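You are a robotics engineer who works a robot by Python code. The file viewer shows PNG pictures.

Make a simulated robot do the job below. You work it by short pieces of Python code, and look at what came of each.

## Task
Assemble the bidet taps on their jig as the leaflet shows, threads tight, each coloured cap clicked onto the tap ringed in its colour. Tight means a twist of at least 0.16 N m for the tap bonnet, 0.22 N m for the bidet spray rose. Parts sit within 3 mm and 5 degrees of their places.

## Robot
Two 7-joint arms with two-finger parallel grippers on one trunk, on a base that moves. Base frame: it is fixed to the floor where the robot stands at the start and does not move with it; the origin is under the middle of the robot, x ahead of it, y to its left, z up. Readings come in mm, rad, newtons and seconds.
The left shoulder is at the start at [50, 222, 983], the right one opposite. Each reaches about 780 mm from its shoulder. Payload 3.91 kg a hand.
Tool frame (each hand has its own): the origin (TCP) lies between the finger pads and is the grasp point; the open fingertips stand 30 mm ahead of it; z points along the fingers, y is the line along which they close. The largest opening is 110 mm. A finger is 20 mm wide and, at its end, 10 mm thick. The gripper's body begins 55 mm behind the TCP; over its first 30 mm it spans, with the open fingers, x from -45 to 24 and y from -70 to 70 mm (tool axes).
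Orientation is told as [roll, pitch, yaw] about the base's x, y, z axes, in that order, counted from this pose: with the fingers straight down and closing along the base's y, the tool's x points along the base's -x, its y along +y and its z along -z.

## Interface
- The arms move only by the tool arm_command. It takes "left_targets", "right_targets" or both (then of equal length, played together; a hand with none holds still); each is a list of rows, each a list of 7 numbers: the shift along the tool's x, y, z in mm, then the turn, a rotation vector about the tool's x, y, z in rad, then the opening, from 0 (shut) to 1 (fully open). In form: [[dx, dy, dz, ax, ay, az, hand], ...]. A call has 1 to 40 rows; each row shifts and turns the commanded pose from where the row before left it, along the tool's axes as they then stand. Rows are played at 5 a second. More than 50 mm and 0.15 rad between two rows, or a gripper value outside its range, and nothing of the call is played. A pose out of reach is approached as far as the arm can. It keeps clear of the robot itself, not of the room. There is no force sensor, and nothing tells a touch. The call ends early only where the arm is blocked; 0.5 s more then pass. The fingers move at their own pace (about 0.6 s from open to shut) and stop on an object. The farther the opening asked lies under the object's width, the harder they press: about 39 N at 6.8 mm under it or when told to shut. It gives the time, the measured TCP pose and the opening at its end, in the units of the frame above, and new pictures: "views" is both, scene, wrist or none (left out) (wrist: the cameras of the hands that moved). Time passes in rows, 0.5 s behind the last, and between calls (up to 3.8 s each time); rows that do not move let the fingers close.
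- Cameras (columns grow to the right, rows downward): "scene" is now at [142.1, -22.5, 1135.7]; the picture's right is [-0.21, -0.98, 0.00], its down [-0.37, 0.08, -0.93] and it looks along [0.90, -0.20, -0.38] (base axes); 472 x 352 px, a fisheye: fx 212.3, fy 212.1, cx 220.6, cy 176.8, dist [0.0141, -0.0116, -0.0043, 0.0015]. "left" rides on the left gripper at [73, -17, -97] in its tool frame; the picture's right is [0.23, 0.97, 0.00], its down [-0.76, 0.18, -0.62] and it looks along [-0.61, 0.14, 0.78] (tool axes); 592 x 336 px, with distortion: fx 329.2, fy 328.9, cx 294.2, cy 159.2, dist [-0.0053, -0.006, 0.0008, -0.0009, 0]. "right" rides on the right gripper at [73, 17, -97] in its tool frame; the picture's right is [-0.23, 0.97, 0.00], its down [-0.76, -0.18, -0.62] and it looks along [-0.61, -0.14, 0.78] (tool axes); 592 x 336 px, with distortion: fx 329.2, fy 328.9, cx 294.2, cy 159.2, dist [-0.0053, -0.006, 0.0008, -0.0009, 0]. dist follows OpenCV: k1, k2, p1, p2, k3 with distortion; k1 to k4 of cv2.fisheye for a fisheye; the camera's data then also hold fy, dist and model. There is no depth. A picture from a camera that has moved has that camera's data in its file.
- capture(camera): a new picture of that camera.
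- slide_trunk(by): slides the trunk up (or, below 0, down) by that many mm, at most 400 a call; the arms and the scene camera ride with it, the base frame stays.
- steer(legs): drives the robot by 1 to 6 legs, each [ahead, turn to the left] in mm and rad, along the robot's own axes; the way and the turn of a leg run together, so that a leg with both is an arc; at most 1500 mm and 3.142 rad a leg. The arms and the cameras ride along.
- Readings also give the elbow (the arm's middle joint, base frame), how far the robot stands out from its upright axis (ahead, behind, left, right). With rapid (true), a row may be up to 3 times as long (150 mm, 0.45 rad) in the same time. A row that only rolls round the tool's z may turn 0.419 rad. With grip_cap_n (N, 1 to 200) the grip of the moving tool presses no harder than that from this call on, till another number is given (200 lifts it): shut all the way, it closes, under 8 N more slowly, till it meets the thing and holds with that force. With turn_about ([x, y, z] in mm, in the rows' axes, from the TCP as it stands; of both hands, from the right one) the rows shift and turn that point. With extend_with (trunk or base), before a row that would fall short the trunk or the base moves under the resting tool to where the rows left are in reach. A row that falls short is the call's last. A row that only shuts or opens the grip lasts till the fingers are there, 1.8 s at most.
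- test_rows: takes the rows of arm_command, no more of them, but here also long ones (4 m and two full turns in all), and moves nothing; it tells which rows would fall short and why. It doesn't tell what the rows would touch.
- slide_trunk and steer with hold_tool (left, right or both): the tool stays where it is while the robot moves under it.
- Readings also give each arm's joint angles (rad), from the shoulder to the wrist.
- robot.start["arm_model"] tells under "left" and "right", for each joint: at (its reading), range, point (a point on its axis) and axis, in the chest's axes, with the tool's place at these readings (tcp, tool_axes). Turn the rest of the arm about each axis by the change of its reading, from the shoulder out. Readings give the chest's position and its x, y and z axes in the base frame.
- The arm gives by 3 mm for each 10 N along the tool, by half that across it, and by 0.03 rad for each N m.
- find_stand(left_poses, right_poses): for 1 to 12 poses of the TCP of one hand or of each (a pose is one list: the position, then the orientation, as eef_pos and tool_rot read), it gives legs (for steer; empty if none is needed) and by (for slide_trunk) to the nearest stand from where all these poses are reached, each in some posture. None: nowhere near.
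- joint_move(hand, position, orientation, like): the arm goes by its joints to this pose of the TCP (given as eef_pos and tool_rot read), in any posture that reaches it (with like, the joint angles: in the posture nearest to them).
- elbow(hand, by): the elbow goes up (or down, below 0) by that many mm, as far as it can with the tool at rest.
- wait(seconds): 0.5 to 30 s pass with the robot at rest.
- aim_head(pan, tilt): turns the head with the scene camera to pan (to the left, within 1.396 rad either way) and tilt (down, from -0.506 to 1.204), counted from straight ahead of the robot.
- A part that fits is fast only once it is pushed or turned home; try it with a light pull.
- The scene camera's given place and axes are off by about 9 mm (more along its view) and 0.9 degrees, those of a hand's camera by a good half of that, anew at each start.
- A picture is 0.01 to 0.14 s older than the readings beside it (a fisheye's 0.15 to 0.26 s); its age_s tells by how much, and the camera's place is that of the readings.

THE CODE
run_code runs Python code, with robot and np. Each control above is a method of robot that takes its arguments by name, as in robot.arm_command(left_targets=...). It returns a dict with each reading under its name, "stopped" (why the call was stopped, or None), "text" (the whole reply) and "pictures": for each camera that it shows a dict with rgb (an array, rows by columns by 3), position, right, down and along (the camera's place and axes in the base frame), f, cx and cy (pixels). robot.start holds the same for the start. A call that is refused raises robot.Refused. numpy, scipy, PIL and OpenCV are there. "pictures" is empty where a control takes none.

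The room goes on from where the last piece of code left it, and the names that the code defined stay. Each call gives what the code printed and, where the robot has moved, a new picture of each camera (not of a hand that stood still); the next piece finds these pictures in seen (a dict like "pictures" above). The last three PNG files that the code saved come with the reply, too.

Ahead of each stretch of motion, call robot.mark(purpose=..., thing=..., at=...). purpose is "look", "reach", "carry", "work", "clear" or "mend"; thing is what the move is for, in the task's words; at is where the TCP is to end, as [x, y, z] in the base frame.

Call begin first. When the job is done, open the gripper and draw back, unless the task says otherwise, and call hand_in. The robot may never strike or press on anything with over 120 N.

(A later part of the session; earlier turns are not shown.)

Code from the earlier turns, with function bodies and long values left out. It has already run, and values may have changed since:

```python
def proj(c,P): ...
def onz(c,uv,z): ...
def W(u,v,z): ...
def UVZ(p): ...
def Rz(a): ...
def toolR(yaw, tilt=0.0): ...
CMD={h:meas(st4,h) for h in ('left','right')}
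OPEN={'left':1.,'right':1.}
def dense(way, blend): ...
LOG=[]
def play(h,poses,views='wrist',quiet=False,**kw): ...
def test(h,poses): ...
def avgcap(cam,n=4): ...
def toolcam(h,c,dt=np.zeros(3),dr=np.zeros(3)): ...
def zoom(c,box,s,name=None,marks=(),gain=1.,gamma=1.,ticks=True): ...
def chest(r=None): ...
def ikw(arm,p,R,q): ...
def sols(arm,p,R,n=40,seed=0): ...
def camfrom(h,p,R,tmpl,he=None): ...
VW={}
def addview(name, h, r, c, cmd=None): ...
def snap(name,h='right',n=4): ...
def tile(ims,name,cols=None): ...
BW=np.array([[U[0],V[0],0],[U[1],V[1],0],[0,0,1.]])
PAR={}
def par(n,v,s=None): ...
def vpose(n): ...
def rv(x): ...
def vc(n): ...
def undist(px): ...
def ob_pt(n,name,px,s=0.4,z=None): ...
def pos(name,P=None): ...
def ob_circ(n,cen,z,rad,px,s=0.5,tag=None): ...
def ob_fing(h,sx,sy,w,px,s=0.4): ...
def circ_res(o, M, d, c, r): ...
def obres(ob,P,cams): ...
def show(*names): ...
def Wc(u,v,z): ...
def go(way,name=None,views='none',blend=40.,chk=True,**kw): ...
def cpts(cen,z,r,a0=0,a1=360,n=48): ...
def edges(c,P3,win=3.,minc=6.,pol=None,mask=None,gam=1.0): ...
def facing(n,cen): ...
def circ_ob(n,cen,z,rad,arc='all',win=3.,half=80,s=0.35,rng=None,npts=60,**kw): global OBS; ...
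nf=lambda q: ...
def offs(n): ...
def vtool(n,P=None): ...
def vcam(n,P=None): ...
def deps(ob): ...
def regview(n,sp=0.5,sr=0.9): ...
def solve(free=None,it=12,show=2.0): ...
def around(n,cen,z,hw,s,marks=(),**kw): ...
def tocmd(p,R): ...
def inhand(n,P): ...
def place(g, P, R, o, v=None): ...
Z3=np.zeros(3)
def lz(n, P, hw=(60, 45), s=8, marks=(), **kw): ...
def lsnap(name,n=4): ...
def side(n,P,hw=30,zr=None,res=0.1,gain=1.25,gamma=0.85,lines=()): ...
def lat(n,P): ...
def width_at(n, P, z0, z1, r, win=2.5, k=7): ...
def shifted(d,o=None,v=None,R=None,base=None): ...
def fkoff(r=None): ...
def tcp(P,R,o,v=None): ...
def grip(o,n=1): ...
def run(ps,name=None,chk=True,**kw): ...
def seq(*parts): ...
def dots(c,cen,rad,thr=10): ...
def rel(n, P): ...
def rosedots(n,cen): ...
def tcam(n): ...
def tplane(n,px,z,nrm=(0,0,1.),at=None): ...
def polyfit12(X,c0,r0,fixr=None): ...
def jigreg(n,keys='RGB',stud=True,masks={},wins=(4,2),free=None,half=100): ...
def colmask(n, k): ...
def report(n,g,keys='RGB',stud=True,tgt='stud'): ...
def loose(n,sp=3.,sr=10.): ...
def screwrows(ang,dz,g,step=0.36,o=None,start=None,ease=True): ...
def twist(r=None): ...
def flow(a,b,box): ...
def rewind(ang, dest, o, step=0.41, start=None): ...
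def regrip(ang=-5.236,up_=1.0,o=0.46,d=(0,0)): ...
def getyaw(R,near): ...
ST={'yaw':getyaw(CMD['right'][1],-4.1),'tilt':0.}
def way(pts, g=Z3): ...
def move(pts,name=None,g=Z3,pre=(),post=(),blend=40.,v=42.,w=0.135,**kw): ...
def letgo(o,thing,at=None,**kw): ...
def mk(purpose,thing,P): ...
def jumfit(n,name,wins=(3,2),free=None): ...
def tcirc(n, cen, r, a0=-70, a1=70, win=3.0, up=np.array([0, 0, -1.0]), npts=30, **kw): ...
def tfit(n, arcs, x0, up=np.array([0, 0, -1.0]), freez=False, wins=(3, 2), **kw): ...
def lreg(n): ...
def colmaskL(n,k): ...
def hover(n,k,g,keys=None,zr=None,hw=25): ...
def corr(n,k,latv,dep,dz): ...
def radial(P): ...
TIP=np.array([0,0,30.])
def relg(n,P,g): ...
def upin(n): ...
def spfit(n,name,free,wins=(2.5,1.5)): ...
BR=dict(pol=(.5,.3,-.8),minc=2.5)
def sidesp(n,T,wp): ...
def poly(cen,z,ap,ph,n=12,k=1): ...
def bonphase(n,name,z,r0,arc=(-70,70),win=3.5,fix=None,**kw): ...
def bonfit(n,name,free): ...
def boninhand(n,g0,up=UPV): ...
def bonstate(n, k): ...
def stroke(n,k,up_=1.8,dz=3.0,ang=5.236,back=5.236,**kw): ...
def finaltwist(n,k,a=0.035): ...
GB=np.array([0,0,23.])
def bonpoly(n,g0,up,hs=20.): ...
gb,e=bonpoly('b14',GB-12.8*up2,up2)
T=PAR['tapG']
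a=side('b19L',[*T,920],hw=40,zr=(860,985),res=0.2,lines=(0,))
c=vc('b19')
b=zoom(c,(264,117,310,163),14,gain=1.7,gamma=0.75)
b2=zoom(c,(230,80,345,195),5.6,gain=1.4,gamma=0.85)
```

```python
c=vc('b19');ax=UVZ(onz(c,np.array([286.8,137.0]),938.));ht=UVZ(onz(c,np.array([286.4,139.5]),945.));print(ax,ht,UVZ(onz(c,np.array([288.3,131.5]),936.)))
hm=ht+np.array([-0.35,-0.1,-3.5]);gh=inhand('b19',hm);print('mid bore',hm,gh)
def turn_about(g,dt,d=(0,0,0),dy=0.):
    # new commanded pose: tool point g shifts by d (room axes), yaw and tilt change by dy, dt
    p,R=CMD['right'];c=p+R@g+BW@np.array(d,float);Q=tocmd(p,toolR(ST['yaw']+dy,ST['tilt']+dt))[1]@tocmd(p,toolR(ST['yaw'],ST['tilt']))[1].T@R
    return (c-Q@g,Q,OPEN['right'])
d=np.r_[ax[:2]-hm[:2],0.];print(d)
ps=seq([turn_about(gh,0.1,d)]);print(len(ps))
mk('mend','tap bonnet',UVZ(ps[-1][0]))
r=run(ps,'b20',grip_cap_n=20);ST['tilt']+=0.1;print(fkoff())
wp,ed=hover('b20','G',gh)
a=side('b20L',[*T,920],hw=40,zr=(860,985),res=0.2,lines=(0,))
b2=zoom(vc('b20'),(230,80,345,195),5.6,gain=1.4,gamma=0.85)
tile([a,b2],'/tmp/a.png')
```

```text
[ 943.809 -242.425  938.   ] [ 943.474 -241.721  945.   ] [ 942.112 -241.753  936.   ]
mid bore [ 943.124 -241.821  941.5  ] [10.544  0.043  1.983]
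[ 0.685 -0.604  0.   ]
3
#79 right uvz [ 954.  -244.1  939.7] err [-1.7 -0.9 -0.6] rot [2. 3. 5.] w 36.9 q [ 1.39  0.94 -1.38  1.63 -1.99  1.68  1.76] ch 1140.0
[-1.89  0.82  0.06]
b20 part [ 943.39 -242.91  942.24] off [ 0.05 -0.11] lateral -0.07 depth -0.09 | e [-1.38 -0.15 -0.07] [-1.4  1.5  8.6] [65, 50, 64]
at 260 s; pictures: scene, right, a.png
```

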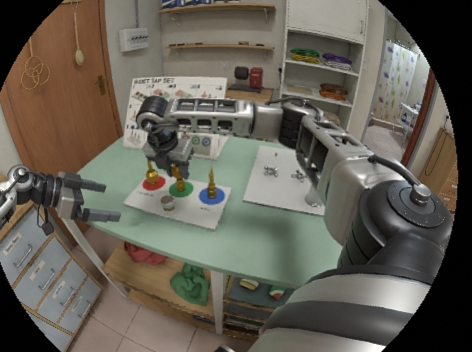

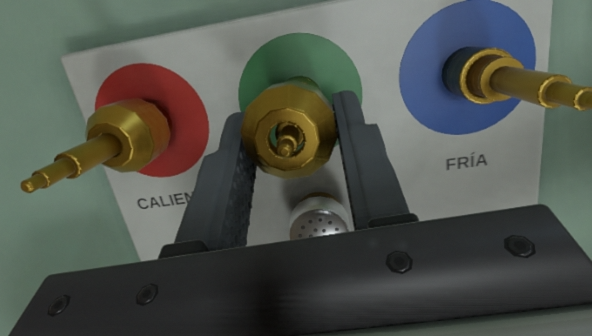

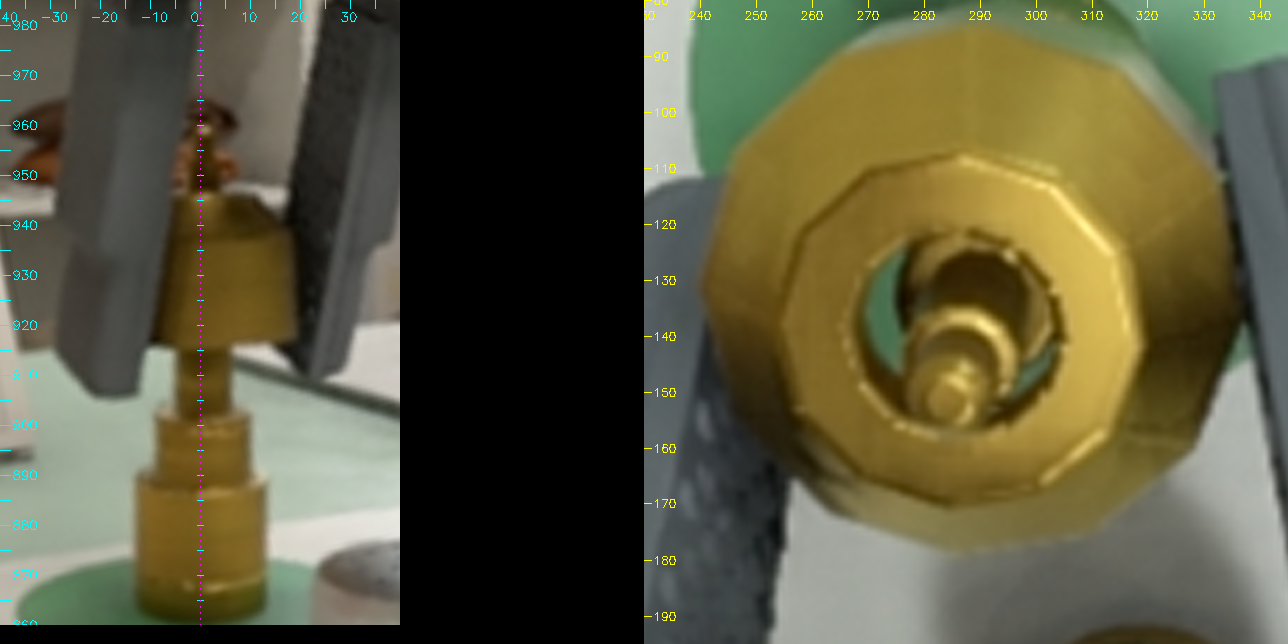

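```python
mk('mend','tap bonnet',[954,-243.4,934])
r=move([(('d',[0.1,0.8,0]),None,None,None,2.),(('d',[0,0,-6.]),None,None,None,2.)],'b21',grip_cap_n=20,blend=0.1)
wp,ed=hover('b21','G',gh)
a=side('b21L',[*T,920],hw=40,zr=(860,985),res=0.2,lines=(0,))
b2=zoom(vc('b21'),(230,80,345,195),5.6,gain=1.4,gamma=0.85)
tile([a,b2],'/tmp/a.png')
```

```text
#80 right uvz [ 953.5 -241.4  933.2] err [-2.2  1.  -1.1] rot [2. 3. 5.] w 36.9 q [ 1.38  0.94 -1.39  1.63 -2.    1.67  1.76] ch 1140.0
   rows 4 fk [-1.14  0.78 -0.93]
b21 part [ 943.51 -242.13  935.89] off [0.17 0.67] lateral 0.67 depth 0.16 | e [-1.35 -0.18 -0.42] [-0.5  1.5  9.8] [67, 48, 64]
at 261 s; pictures: scene, right, a.png
```

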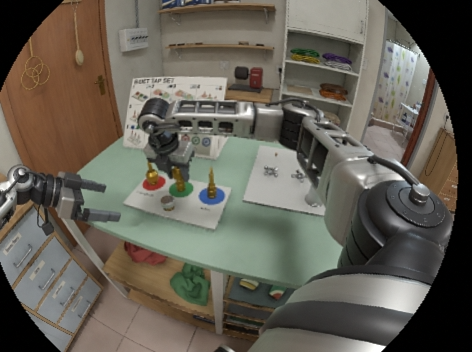

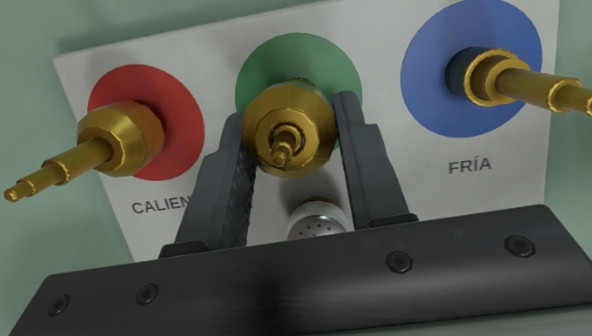

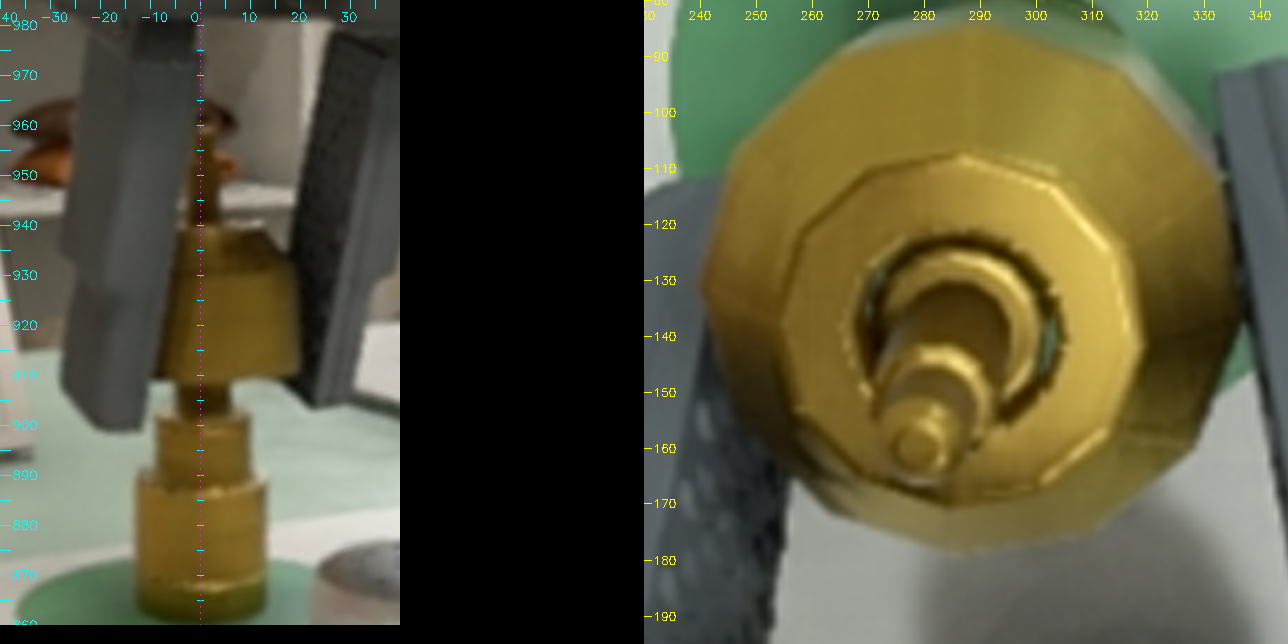

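```python
mk('carry','tap bonnet',[954,-242.5,916])
r=move([(('d',[0,0,-17.]),None,None,None,9.)],None,grip_cap_n=20)
print(fkoff())
if fkoff()[2]<3.5:
    mk('reach','tap bonnet',[T[0],T[1],919.3])
    Bv=np.array([1.3,0.3])
    ps=seq(0.45,dict(way=way([([*(T+Bv),890.5],-3.1+0.5236,0.,0.45)],TIP),blend=10.,v=20.,w=0.14))
    y1=-3.1+8*0.5236
    dest=place(TIP,[*(T+Bv*0.5),889.3],toolR(y1,0.),0.45)[0]
    ps+=rewind(-7*0.5236,dest,0.45,start=ps[-1])
    r=run(ps,'b22');ST['yaw'],ST['tilt']=y1,0.;print(len(ps),fkoff())
    wp,ed=hover('b22','G',TIP)
    a=side('b22L',[*T,920],hw=45,zr=(860,985),res=0.2,lines=(0,))
    b2=zoom(vc('b22'),(200,40,400,240),3.1,gain=1.4,gamma=0.85)
    tile([a,b2],'/tmp/a.png')
```

```text
#81 right uvz [ 953.7 -242.   916.1] err [-2.   0.4 -1.2] rot [-0.  3.  5.] w 36.9 q [ 1.35  0.94 -1.4   1.62 -2.02  1.63  1.77] ch 1140.0
   rows 3 fk [-2.66  0.81  0.37]
[-2.66  0.81  0.37]
#82 right uvz [ 942.9 -242.4  918.7] err [-1.3  1.  -0. ] rot [-2. -3.  1.] w 49.5 q [ 1.4   0.95 -1.42  1.39 -1.67  1.56 -2.65] ch 1143.8
18 [-1.08  0.1   1.31]
b22 part [ 942.69 -242.4   889.43] off [-0.65  0.4 ] lateral 0.05 depth 0.77 | e [-1.32  0.3   0.13] [-1.3 -1.   8. ] [54, 56, 20]
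at 266 s; pictures: scene, right, a.png
```

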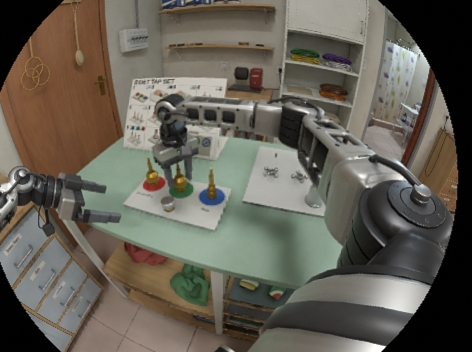

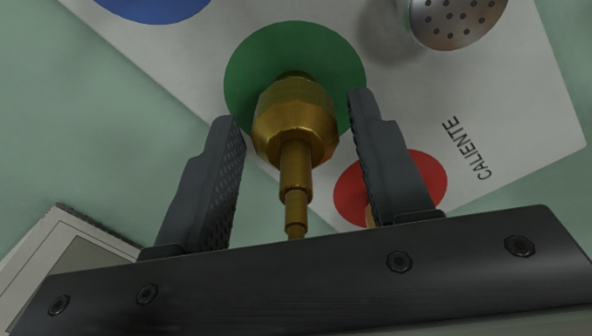

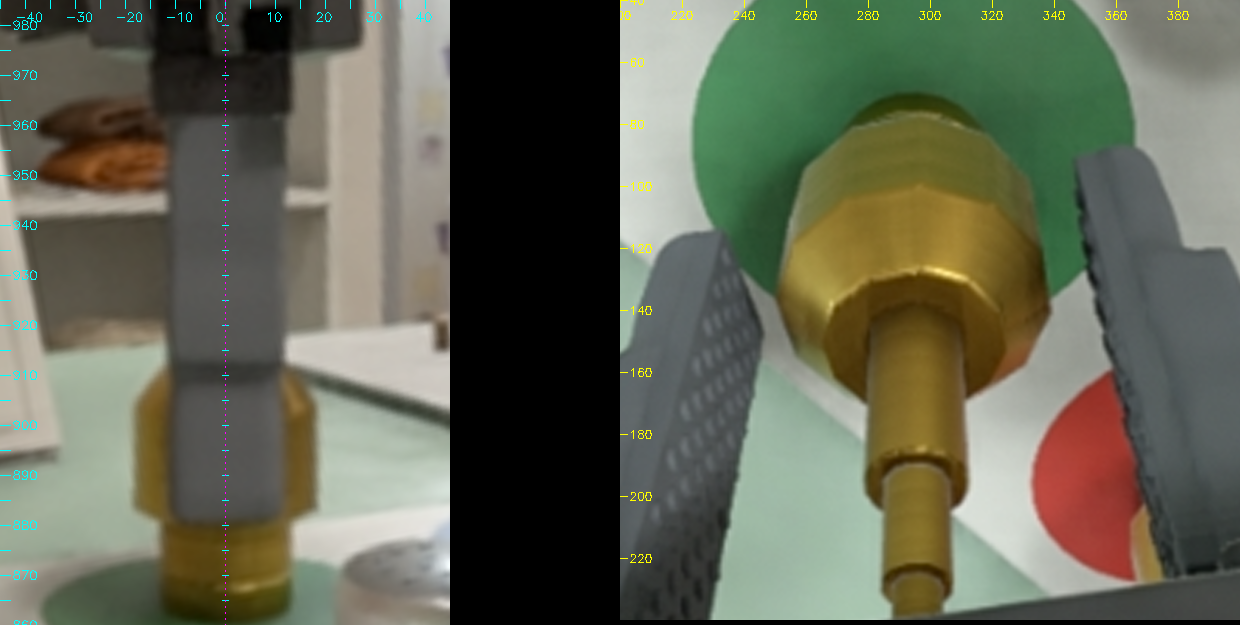

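```python
ST['zb']=884.3;ph=bonstate('b22','G')
mk('work','tap bonnet',[T[0],T[1],916])
p,R=CMD['right']
p2=p+BW@np.array([0.4,-0.1,0]);R2=R@Rz(ph if abs(ph)>0.03 else 0);ST['yaw']-=(ph if abs(ph)>0.03 else 0)
ps=[(p2,R2,0.45),(p2,R2,0.0)];ps+=screwrows(5.4,3.3,Z3,0.4,start=ps[-1])
print(test('right',ps),ST)
```

```text
foot z [874.3 874.4 885.3 872.5 872.5 872.5 872.6 872.7] flats in hand 0.027 (0.06) [-0.57  0.32]
every row is in reach {'yaw': 1.0887999999999995, 'tilt': 0.0, 'next': (-2.5764, 0.0), 'zb': 884.3}
at 266 s; pictures: scene
```

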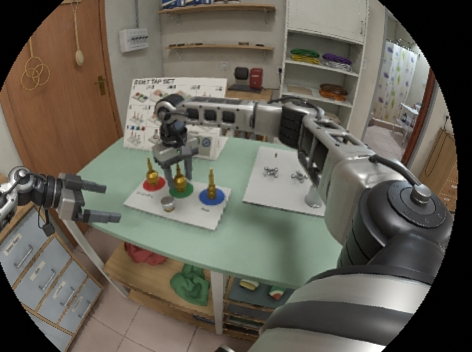

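```python
ps=[(p,R,0.0)];ps+=screwrows(5.45,3.3,Z3,0.4,start=ps[-1])
r=run(ps,'b23',grip_cap_n=15);ST['yaw']-=5.45;print(fkoff(),twist())
wp,ed=hover('b23','G',TIP);ST['zb']=883;bonstate('b23','G')
a=side('b23L',[*T,920],hw=45,zr=(860,985),res=0.2,lines=(0,))
b2=zoom(vc('b23'),(200,40,400,240),3.1,gain=1.4,gamma=0.85)
tile([a,b2],'/tmp/a.png')
```

```text
#83 right uvz [ 943.4 -243.9  917.8] err [-0.9 -0.6  2.4] rot [ 2. -3.  3.] w 36.6 q [ 1.31  0.94 -1.27  1.39 -1.74  1.62  2.79] ch 1141.3
[-1.65  0.39  3.15] [ 0.5 -4.   3.1]
  res g b23 None  4.8 [0.4 1.  0.2]
  res g b23 None  4.87 [0.4 1.  0.2]
b23 part [ 943.47 -242.91  888.  ] off [ 0.13 -0.11] lateral -0.04 depth -0.16 | e [-0.52 -0.21  2.  ] [ 0.7 -1.4 -9.5] [18, 50]
  foot z [882.5 882.6 882.5 872.5 872.5 872.6 872.8 872.9] flats in hand -0.015 (0.12) [-0.39 -0.07]
at 270 s; pictures: scene, right, a.png
```

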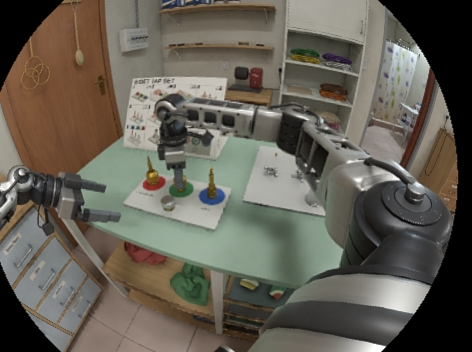

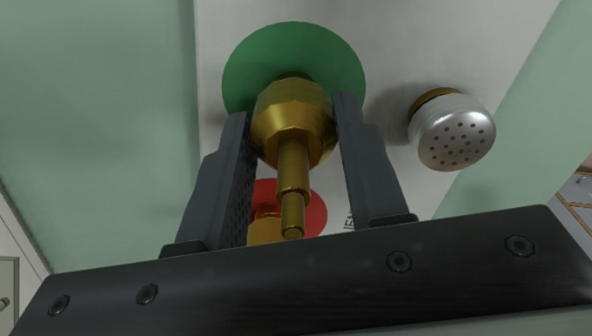

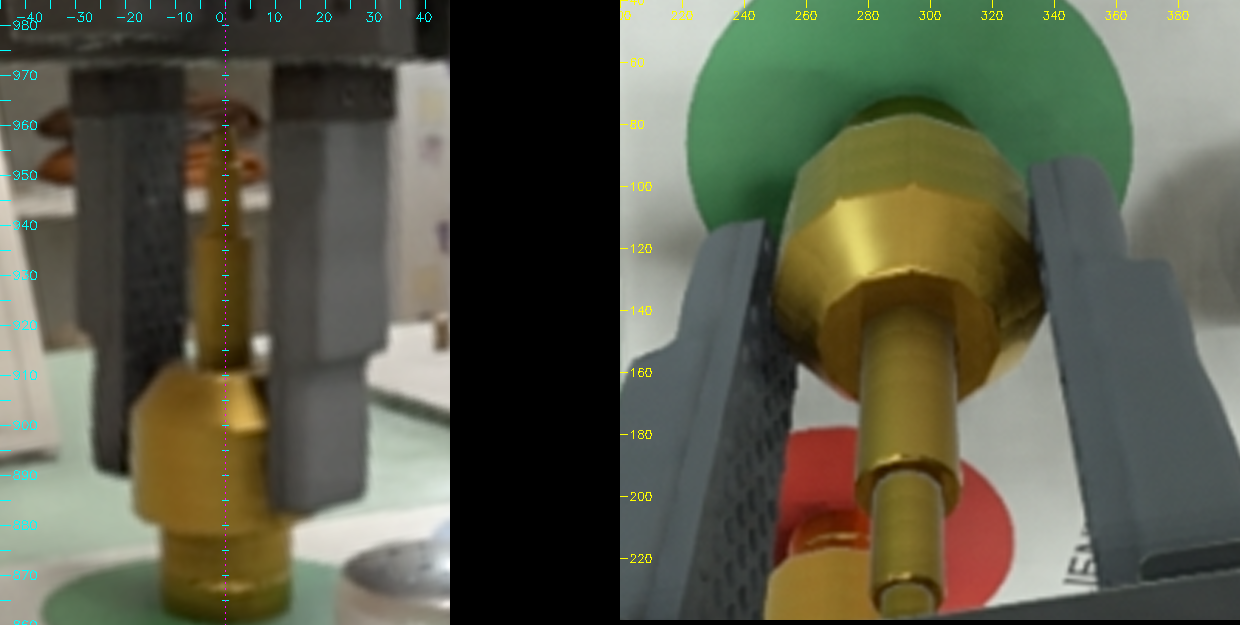

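```python
mk('work','tap bonnet',[T[0],T[1],915])
wp=stroke('b24','G',up_=1.6,dz=2.6,grip_cap_n=15);ST['zb']=881.5;ph=bonstate('b24','G')
if abs(ph)<0.08 and abs(twist()[2])<12:
    wp=stroke('b25','G',up_=1.4,dz=2.6,grip_cap_n=15);ST['zb']=880.3;ph=bonstate('b25','G')
    a=side('b25L',[*T,920],hw=45,zr=(860,985),res=0.2,lines=(0,))
    b2=zoom(vc('b25'),(200,40,400,240),3.1,gain=1.4,gamma=0.85)
    tile([a,b2],'/tmp/a.png')
```

```text
#84 right uvz [ 943.6 -244.4  917.3] err [-0.7 -1.1  2.9] rot [ 2. -2.  8.] w 36.6 q [ 1.34  0.94 -1.32  1.38 -1.72  1.61  2.8 ] ch 1137.8
  fk [-0.39 -0.18  2.6 ] [0.2 0.4 4.3]
b24 part [ 943.63 -243.31  887.23] off [ 0.28 -0.51] lateral -0.32 depth -0.49 | e [-0.36 -0.64  2.23] [ 0.7 -0.7  7.9] [18, 52]
  foot z [881.6 881.7 881.6 872.5 872.5 872.7 872.9 873. ] flats in hand -0.025 (0.17) [0.09 0.16]
#85 right uvz [ 942.5 -243.6  915.5] err [-1.8 -0.3  2.3] rot [ 0. -1.  3.] w 36.6 q [ 1.31  0.94 -1.29  1.38 -1.74  1.61  2.79] ch 1141.5
  fk [-0.27 -0.8   0.6 ] [ 0.3 -1.   2.2]
  res g b25 None  4.04 [1.1 0.1 0.1]
  res g b25 None  3.93 [1.1 0.1 0.2]
b25 part [ 943.55 -243.17  885.69] off [ 0.2  -0.36] lateral -0.23 depth -0.35 | e [-0.47 -0.52  1.89] [-0.6 -0.1 -6.7] [16, 51]
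  foot z [880.3 880.4 880.3 880.1 879.9 872.5 872.7 872.7] flats in hand -0.017 (0.14) [-0.2  -0.03]
at 286 s; pictures: scene, a.png
```

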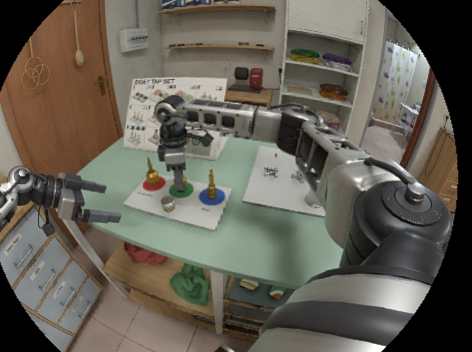

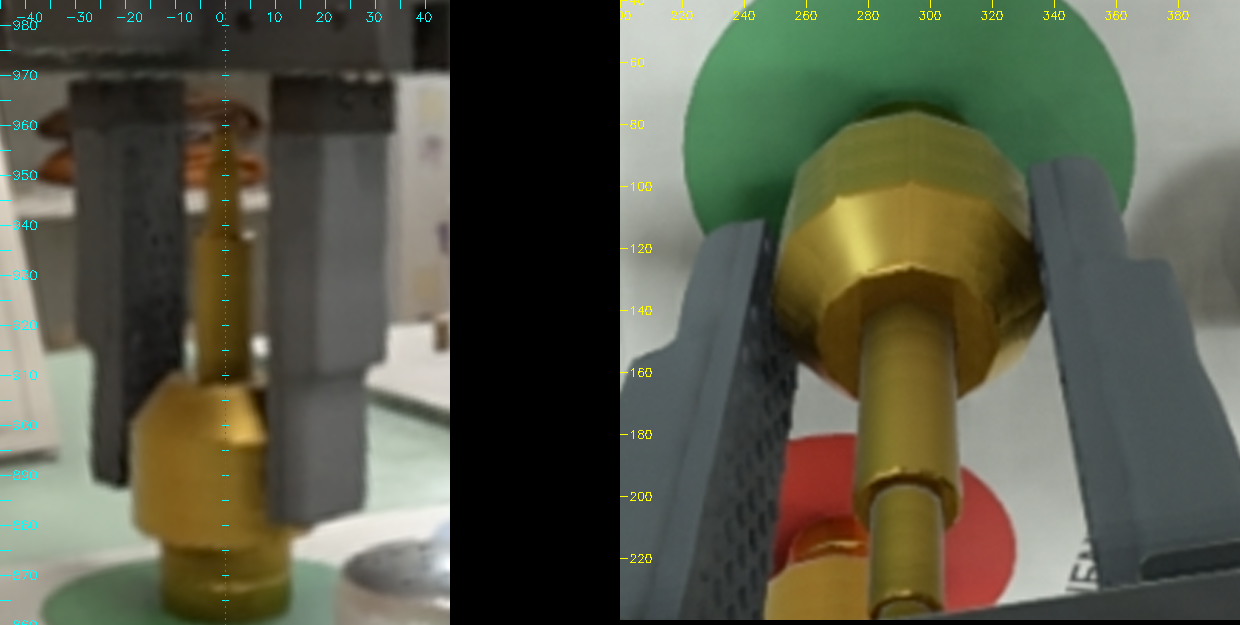

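```python
mk('work','tap bonnet',[T[0],T[1],914])
wp=stroke('b26','G',up_=1.6,dz=1.8,ang=2.9,back=3.665,grip_cap_n=15);ST['zb']=879.7;ph=bonstate('b26','G');print(ST)
a=side('b26L',[*T,920],hw=45,zr=(860,985),res=0.2,lines=(0,))
b2=zoom(vc('b26'),(200,40,400,240),3.1,gain=1.4,gamma=0.85)
tile([a,b2],'/tmp/a.png')
```

```text
#86 right uvz [ 942.6 -243.4  915.8] err [-1.7 -0.1  2.8] rot [ 1. -1. -3.] w 36.6 q [ 1.31  0.94 -1.29  1.38 -1.73  1.61  2.02] ch 1141.4
  fk [-0.93 -0.24  1.36] [-0.2 -2.1 -2.7]
b26 part [ 943.62 -242.91  885.81] off [ 0.28 -0.11] lateral 0.04 depth -0.30 | e [-0.38 -0.24  2.21] [ 0.7 -0.7 -6.3] [39, 53, 28]
  foot z [879.5 879.6 879.5 879.3 872.5 872.6 879.8 872.9] flats in hand 0.019 (0.08) [ 0.19 -0.56]
{'yaw': -3.5962, 'tilt': 0.0, 'next': (-2.5764, 0.0), 'zb': 879.7}
at 292 s; pictures: scene, right, a.png
```

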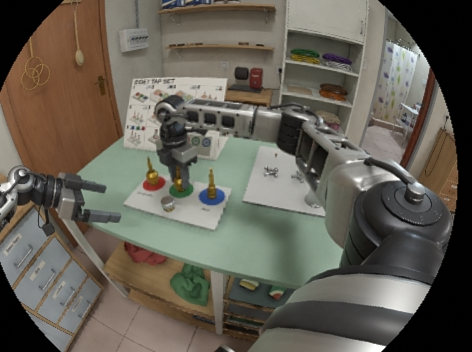

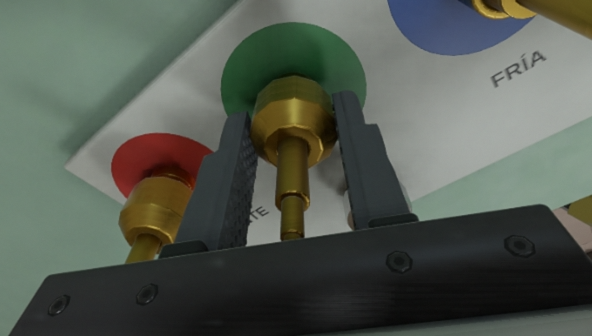

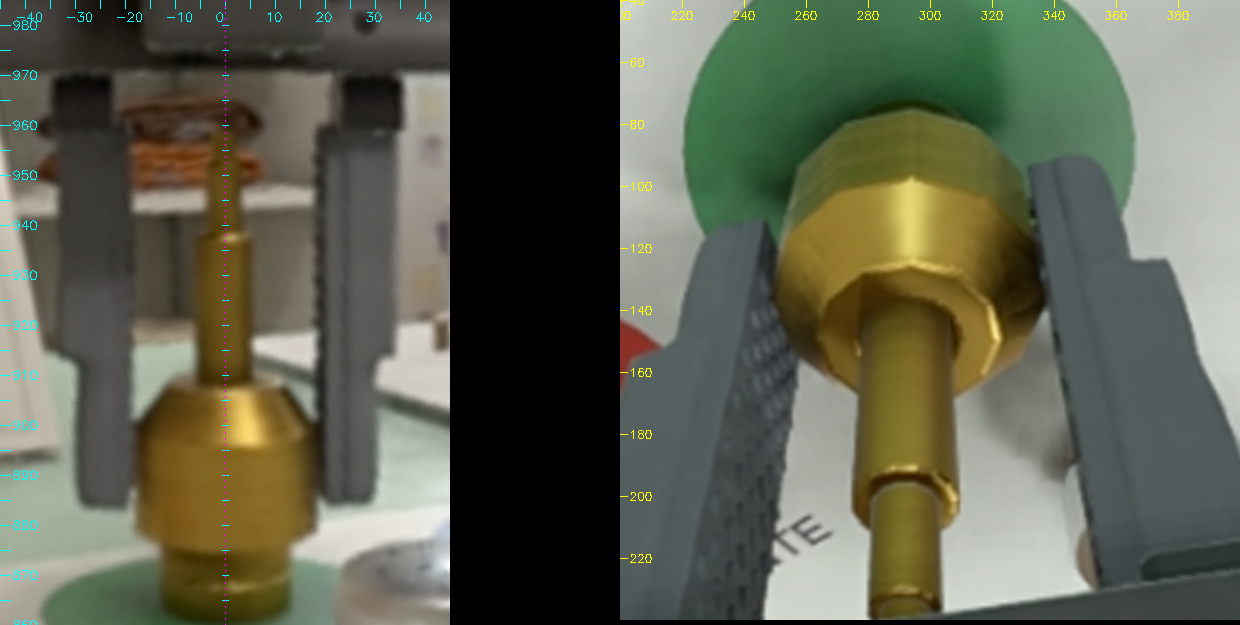

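```python
ps=screwrows(0.3,0.,Z3,0.15,ease=False);r=run(ps,'b27',grip_cap_n=15);ST['yaw']-=0.3;print(fkoff(),twist())
wp,ed=hover('b27','G',TIP);ph=bonstate('b27','G')
tile([zoom(vc(n),(220,60,370,210),4.2,gain=1.4,gamma=0.85) for n in ('b26','b27')],'/tmp/a.png')
```

```text
#87 right uvz [ 941.9 -241.9  915.3] err [-2.4  1.5  2.3] rot [-0. -0.  7.] w 37.8 q [ 1.35  0.94 -1.34  1.38 -1.71  1.6   2.33] ch 1139.5
[-2.34 -0.49  3.56] [ 0.2 -0.1  3.7]
b27 part [ 942.32 -241.79  885.38] off [-1.03  1.01] lateral 0.41 depth 1.38 | e [-1.7   0.83  1.78] [-1.  -0.1  8.9] [52, 50, 13]
  foot z [879.7 879.8 879.7 879.5 872.5 872.5 872.5 873.1] flats in hand -0.249 (0.05) [-1.51 -0.54]
at 293 s; pictures: scene, right, a.png
```

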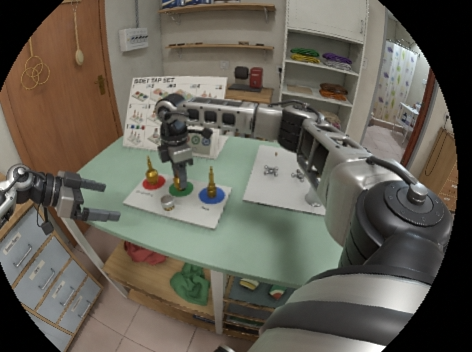

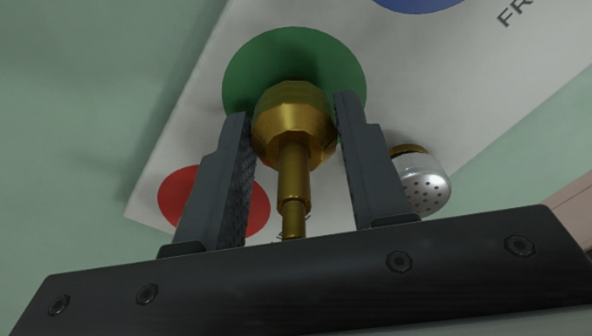

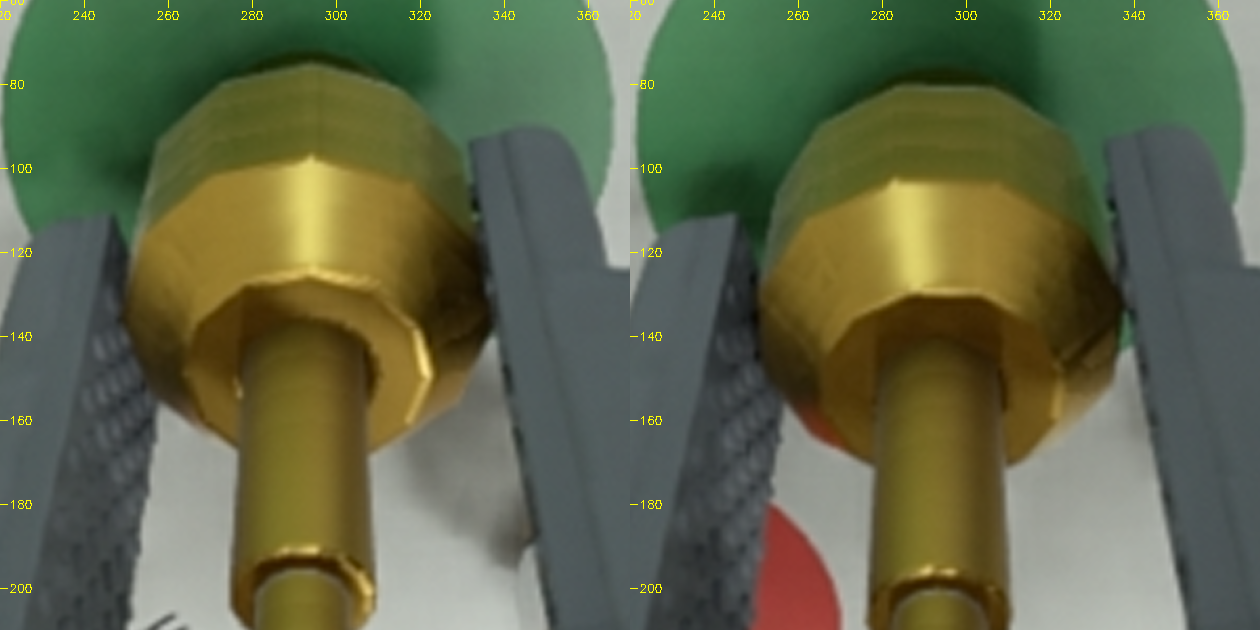

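```python
ph=finaltwist('b28','G');print(ST)
```

```text
#88 right uvz [ 942.3 -242.2  915.2] err [-2.   1.2  2.2] rot [-1.  2. -4.] w 37.8 q [ 1.34  0.94 -1.33  1.38 -1.71  1.6   2.35] ch 1139.6
  twist before [ 0.2 -0.1  3.7] after [ 0.1 -0.3 -5. ]
b28 part [ 942.56 -241.9   885.44] off [-0.79  0.9 ] lateral 0.42 depth 1.12 | e [-1.45  0.7   1.84] [-1.1  1.  -7.2] [51, 52, 10]
  foot z [879.5 879.6 879.5 879.3 872.5 872.6 872.5 872.9] flats in hand 0.261 (0.06) [-1.26 -0.46]
{'yaw': -3.9312, 'tilt': 0.0, 'next': (-2.5764, 0.0), 'zb': 879.7}
at 294 s; pictures: scene
```

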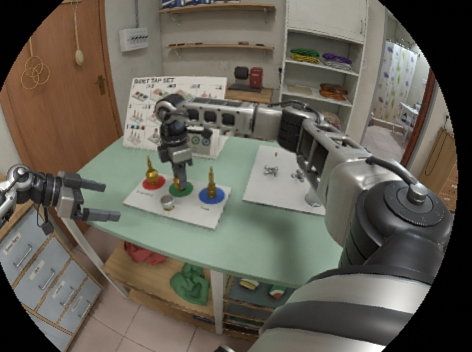

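```python
print(PAR['bonB'],GB,[k for k in PAR if not k.startswith('e_')])
Bn=PAR['bonB'][:2]
letgo(0.5,'tap bonnet',at=W(T[0],T[1],1010))
mk('reach','tap bonnet',[Bn[0]+10,Bn[1]-4,935])
r=move([([T[0]+1,T[1],985],None,None,0.5),([850,-70,1000],-3.7,-0.1,0.52),([Bn[0]+4,Bn[1]-1.5,945],-3.545,-0.42,0.55),([Bn[0],Bn[1],912],None,None,0.55)],'b30',g=GB,blend=25.)
zoom(vc('b30'),(0,0,592,336),2,'/tmp/a.png',marks=[proj(vc('b30'),cpts(Bn,PAR['zbon'][0],18.4))],gain=1.1)
```

```text
[639.098 355.987] [ 0.  0. 23.] ['he_left', 'he_right', 'fw', 'fz', 'fy', 'zmat', 'zbon', 'zhan', 'zshr', 'zsp', 'zjd', 'zjt', 'zcap', 'bonC', 'wash', 'han3', 'jum3', 'capG', 'shr3', 'shr2', 'han1', 'bonB', 'jum3t', 'capR', 'han2', 'sp3', 'matFL', 'matNL', 'sp2', 'sp1', 'jum2t', 'jum2', 'bonA', 'capB', 'matFR', 'tapRt', 'tapGt', 'tapBt', 'rw', 'rwh', 'zjig', 'rdisc', 'tapR', 'tapG', 'tapB', 'E', 'rbh', 'studT', 'stud', 'rfl', 'zfl', 'roseT', 'rose', 'rrose', 'matNR', 'rdot', 'zrim', 'rbo', 'rbi', 'rj', 'jum1', 'jum1t', 'rsb', 'zsb', 'rba']
#90 right uvz [651.7 354.7 935.6] err [2.6 2.5 2.7] rot [0. 4. 5.] w 59.7 q [ 1.51  1.84 -1.71  0.69 -1.58  1.07  0.44] ch 1137.6
   rows 21 fk [1.48 1.81 2.94]
at 300 s; pictures: scene, right, a.png
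```

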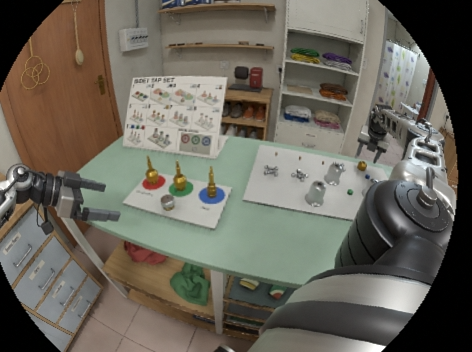

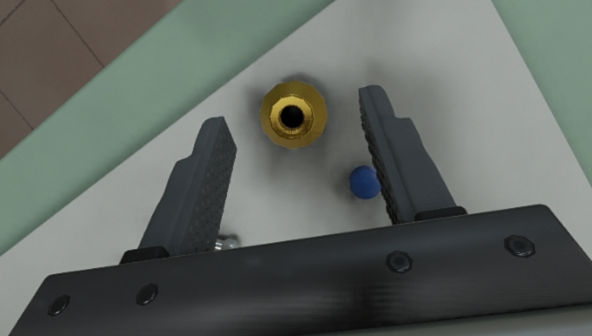

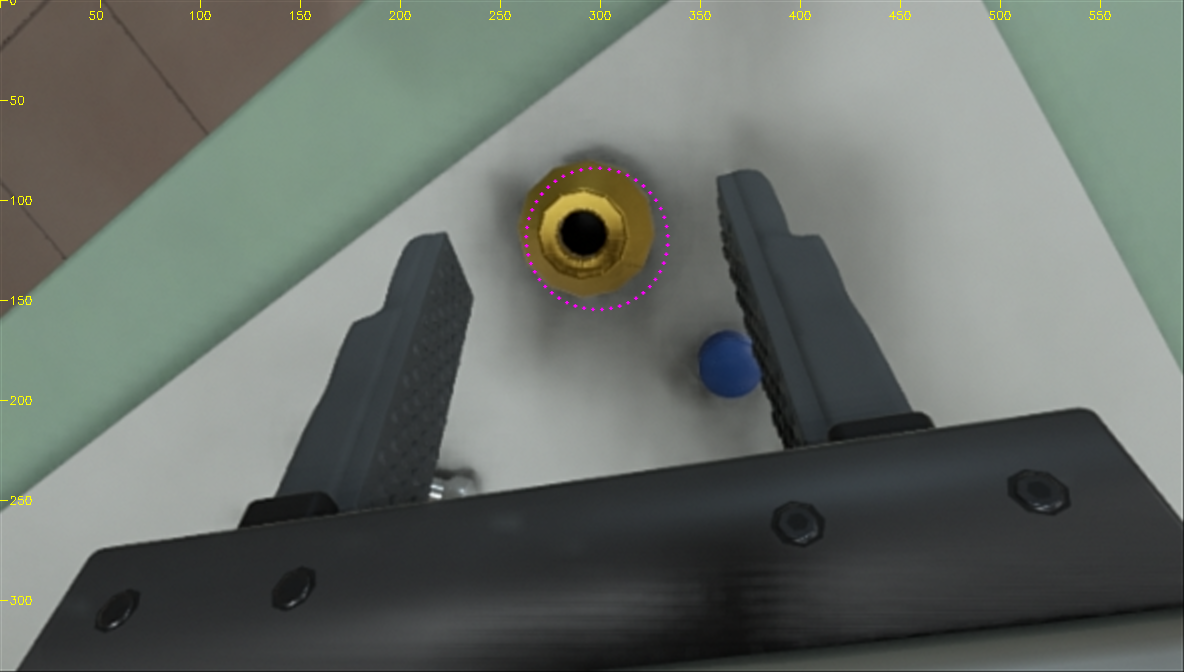

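```python
print(PAR['zbon'],PAR['rbh'])
regview('b30',2.5,4.)
c=vc('b30');zs=857.4+20
q=UVZ(onz(c,np.array([293.3,114.5]),zs));print(q)
par('bonB2',q[:2])
for win in (4,2.5):
    x,res=bonphase('b30','bonB2',zs,18.4,arc=(-180,180),win=win,**BR);PAR['bonB2'][:]=x[:2];print(x.round(3),res)
print(relg('b30',[*PAR['bonB2'],870.2],GB), 'yaw for flats', [round(x[3]+k*np.pi/6,3) for k in range(-8,-5)])
around('b30',PAR['bonB2'],zs,50,6,marks=[proj(c,cpts(PAR['bonB2'],zs,18.4))],name='/tmp/a.png',gain=1.3)
```

```text
[885.769] [6.444]
[635.787 354.399 877.4  ]
[635.881 353.892  17.932   0.122] 0.053633125162217965
[635.858 353.891  17.918   0.141] 0.06253087363908705
[ -3.24   -2.096 -41.8  ] yaw for flats [np.float64(-4.048), np.float64(-3.524), np.float64(-3.001)]
at 300 s; pictures: a.png
```

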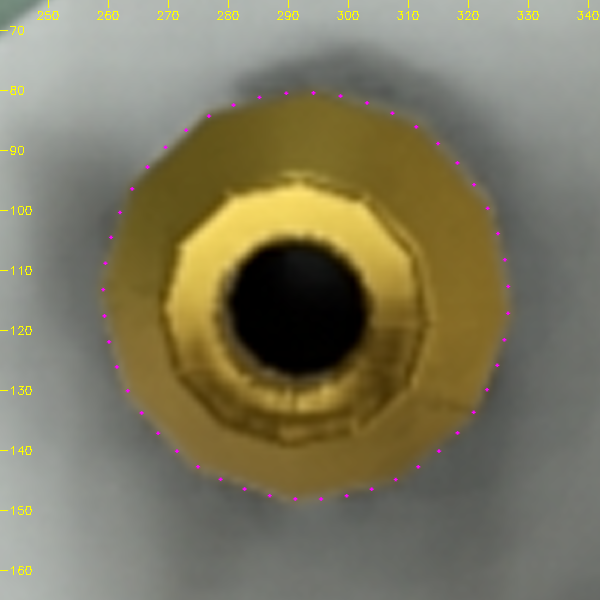

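```python
print(list(VW)[-60:])
ims=[]
for n in VW:
    if n.startswith('b') and not n.endswith('L'):
        for nm in ('bonA','bonC','bonB'):
            try:
                c=vc(n);q=proj(c,W(*PAR[nm][:2],880));dist=np.linalg.norm(c['position']-W(*PAR[nm][:2],880))
                if 40<q[0]<550 and 40<q[1]<230 and dist<260: print(n,nm,q.round(),dist.round());ims.append(around(n,PAR[nm],880,50,4,gain=1.3))
            except Exception as e: pass
tile(ims[:9],'/tmp/a.png',3)
```

```text
['s14L', 's15', 's15L', 's16', 's16L', 'b1', 'b1L', 'b2', 'b3', 'b3L', 'b4', 'b4L', 'b5', 'b5L', 'b6', 'b6L', 'b7', 'b7L', 'b8', 'b8L', 'b9', 'b9L', 'b10', 'b10L', 'b11', 'b11L', 'b12', 'b12L', 'b13', 'b13L', 'b14', 'b15', 'b15L', 'b16', 'b16L', 'b17', 'b17L', 'b18', 'b18L', 'b19', 'b19L', 'b20', 'b20L', 'b21', 'b21L', 'b22', 'b22L', 'b23', 'b23L', 'b24', 'b24L', 'b25', 'b25L', 'b26', 'b26L', 'b27', 'b27L', 'b28', 'b28L', 'b30']
b1 bonC [293. 113.] 156.0
b2 bonC [294. 143.] 138.0
b13 bonA [293. 120.] 163.0
b13 bonB [127. 180.] 200.0
b14 bonA [295. 136.] 136.0
b14 bonB [100. 203.] 178.0
b30 bonA [489. 106.] 195.0
b30 bonB [299. 119.] 177.0
at 300 s; pictures: a.png
```

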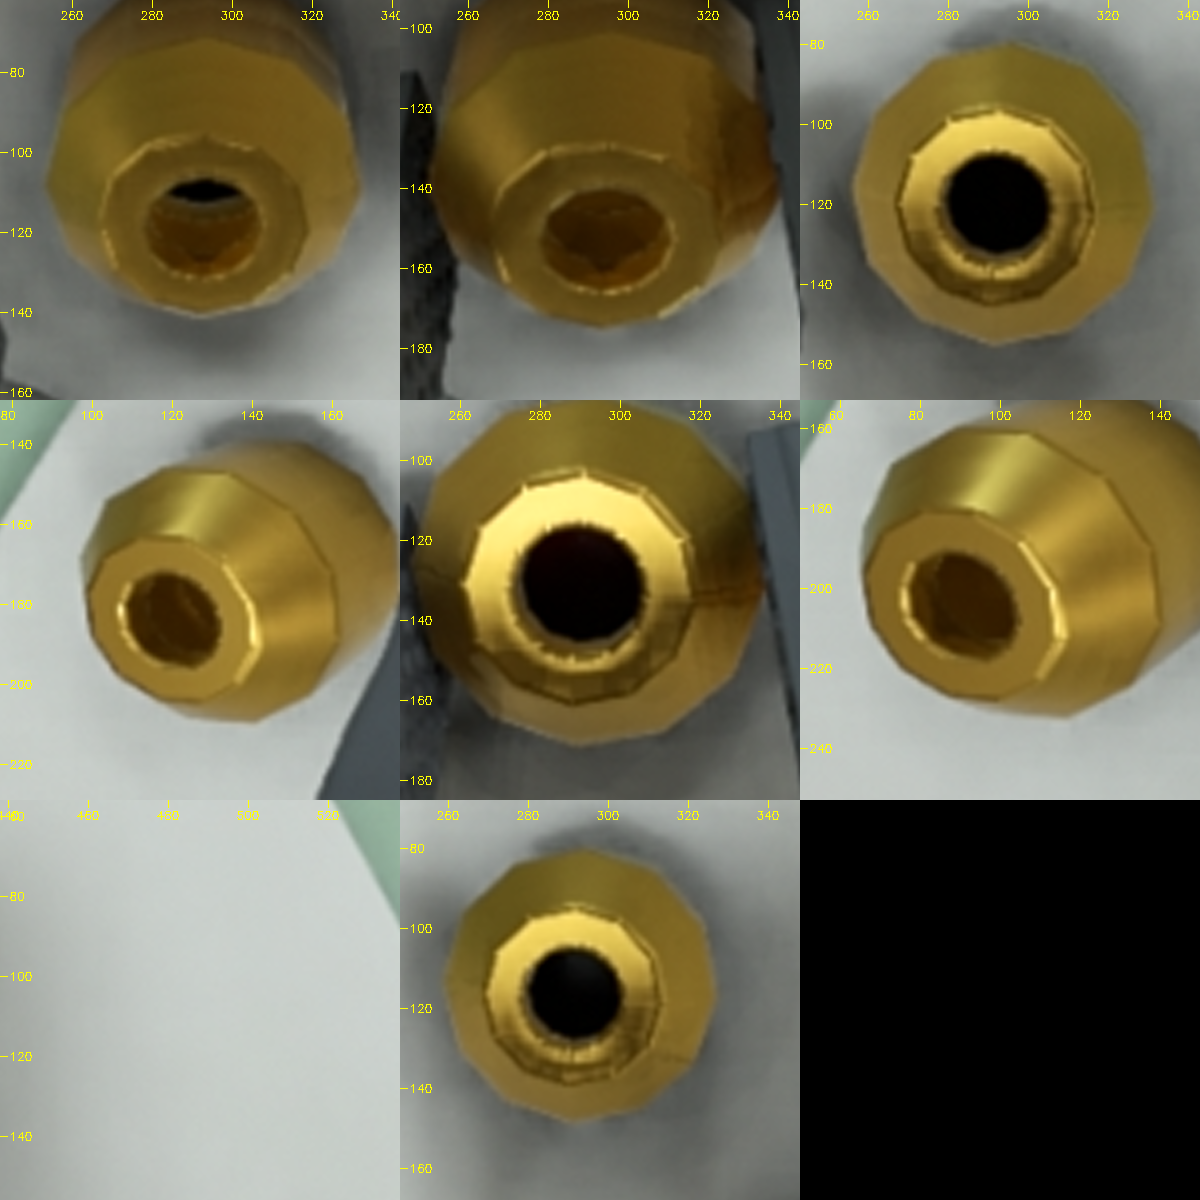

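```python
for i,l in enumerate(LOG):
    if l['h']=='right' and UVZ(l['cmd'][0])[1]>-50: print(i,UVZ(l['cmd'][0]).round(1),UVZ(l['meas'][0]-l['cmd'][0]).round(1),l['w'],l['chest'][2])
```

```text
2 [ 882.    0. 1010.] [-2.1  1.2 -0.1] 60.5 1143.2
3 [882.3  -4.1 915. ] [ 0.3  1.5 -1.5] 49.5 1143.2
4 [880.4  -4.3 889.1] [-2.5  0.6  1.4] 31.0 1143.2
8 [884.8 292.5 925.9] [-2.9 -0.3  0.7] 54.8 1144.2
9 [887.4 291.8 890.5] [-0.  -0.5  0.1] 36.8 1144.2
22 [869.9 221.3 928.1] [-0.2  1.   1.7] 27.9 1144.1
23 [868.6 220.7 904.8] [-0.8  1.5 -0.7] 6.9 1144.1
28 [689.2 146.2 931.7] [-2.9 -0.2  1.8] 23.6 1145.0
29 [689.6 146.4 903.9] [-0.7 -0.3  2.2] 6.5 1145.0
34 [753.5 424.7 932.5] [1.  0.4 1. ] 25.7 1139.9
35 [752.  426.1 905.6] [-1.1 -0.1 -1. ] 6.7 1139.9
40 [670.5   8.1 937.1] [-2.2 -0.1  1.1] 32.9 1142.8
41 [669.5   7.3 921.8] [-2.9  0.4 -0.1] 11.6 1142.8
47 [669.1  97.  937.5] [-3.1  1.3  1.2] 32.8 1145.0
48 [670.2  95.6 922.6] [-1.9 -1.   1. ] 11.5 1145.0
53 [669.3 187.  937.6] [-1.6  0.1  0.4] 32.5 1144.0
54 [669.4 186.7 923.8] [-1.2  0.4  0.2] 11.7 1144.0
59 [883.5  58.1 914.8] [-1.8 -0.   0.7] 52.2 1148.5
60 [884.1  57.7 892.5] [-0.8 -0.9  0.4] 36.5 1148.5
72 [696.8 433.4 918.1] [0.2 0.3 0.5] 52.2 1146.0
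73 [694.8 433.2 891.2] [ 0.1 -0.3  1.6] 36.9 1145.9
90 [649.2 352.2 932.9] [2.6 2.5 2.7] 59.7 1137.6
at 300 s; pictures: none, as the robot has not moved
```

```python
mk('reach','tap bonnet',[646.5,350.7,891.5])
r=move([(('d',[-2.6,-1.5,-41.5]),None,None,0.46,25.)],'b31',post=(0.0,),grip_cap_n=20)
regview('b31',2.5,4.);up=upin('b31');print(up)
gb,e=bonpoly('b31',inhand('b31',[*PAR['bonB2'],857.4]),up)
zoom(vc('b31'),(200,40,400,240),4,'/tmp/a.png',marks=[e],gain=1.3)
```

```text
#91 right uvz [648.1 353.  894.4] err [1.5 2.3 3. ] rot [-2.  4.  5.] w 36.4 q [ 1.59  1.78 -2.01  0.6  -1.39  0.94  0.41] ch 1137.6
   rows 4 fk [-0.01  0.61  2.54]
[ 0.408  0.    -0.913]
  bonnet in hand [-5.34  0.34 34.97] apothem 17.88 res 0.04
at 301 s; pictures: scene, right, a.png
```

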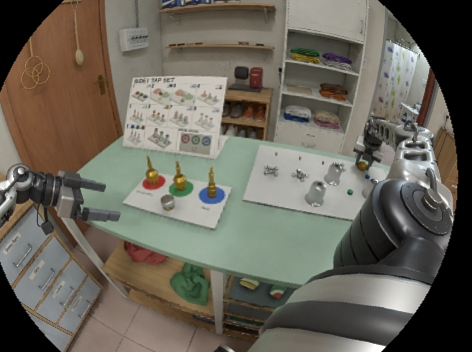

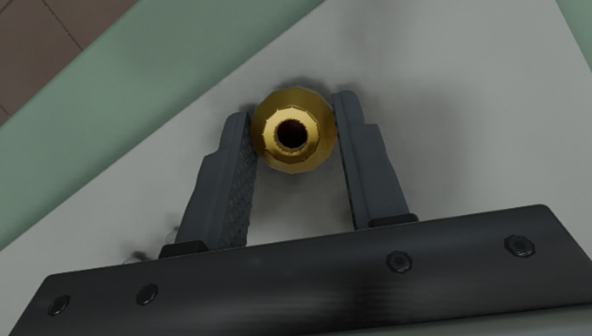

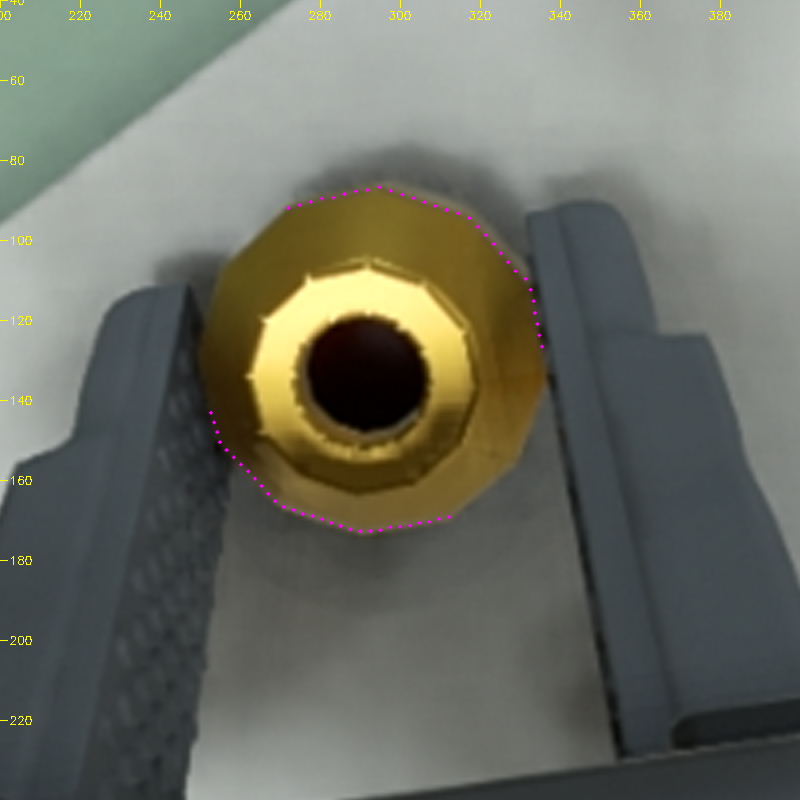

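```python
gb=gb-up*1.0;T=PAR['tapB'];Bv=np.array([1.4,0.0])
mk('carry','tap bonnet',[T[0]+12,T[1],966])
P0=UVZ(CMD['right'][0]+CMD['right'][1]@gb)
r=move([([P0[0]+2,P0[1]-2,955],None,None,None),([*(T+Bv),985],-3.1,-0.42,None),([*(T+Bv),933],None,None,None,18.)],'b32',g=gb,blend=30.,grip_cap_n=20)
wp,ed=hover('b32','B',gb)
a=side('b32L',[*T,920],hw=40,zr=(860,985),res=0.2,lines=(0,))
b2=zoom(vc('b32'),(230,80,345,195),5.6,gain=1.4,gamma=0.85)
tile([a,b2],'/tmp/a.png')
```

```text
#92 right uvz [ 952.2 -148.5  967.6] err [-2.5  0.2 -0.1] rot [3. 1. 7.] w 36.4 q [ 1.39  1.24 -1.34  2.03 -2.01  1.76  1.83] ch 1136.4
   rows 21 fk [-0.18 -1.32  0.46]
b32 part [ 944.17 -148.17  933.82] off [ 0.68 -0.16] lateral 0.32 depth -0.62 | e [-0.73 -0.08  0.82] [0.8 0.  8.7] [61, 53, 41]
at 306 s; pictures: scene, right, a.png
```

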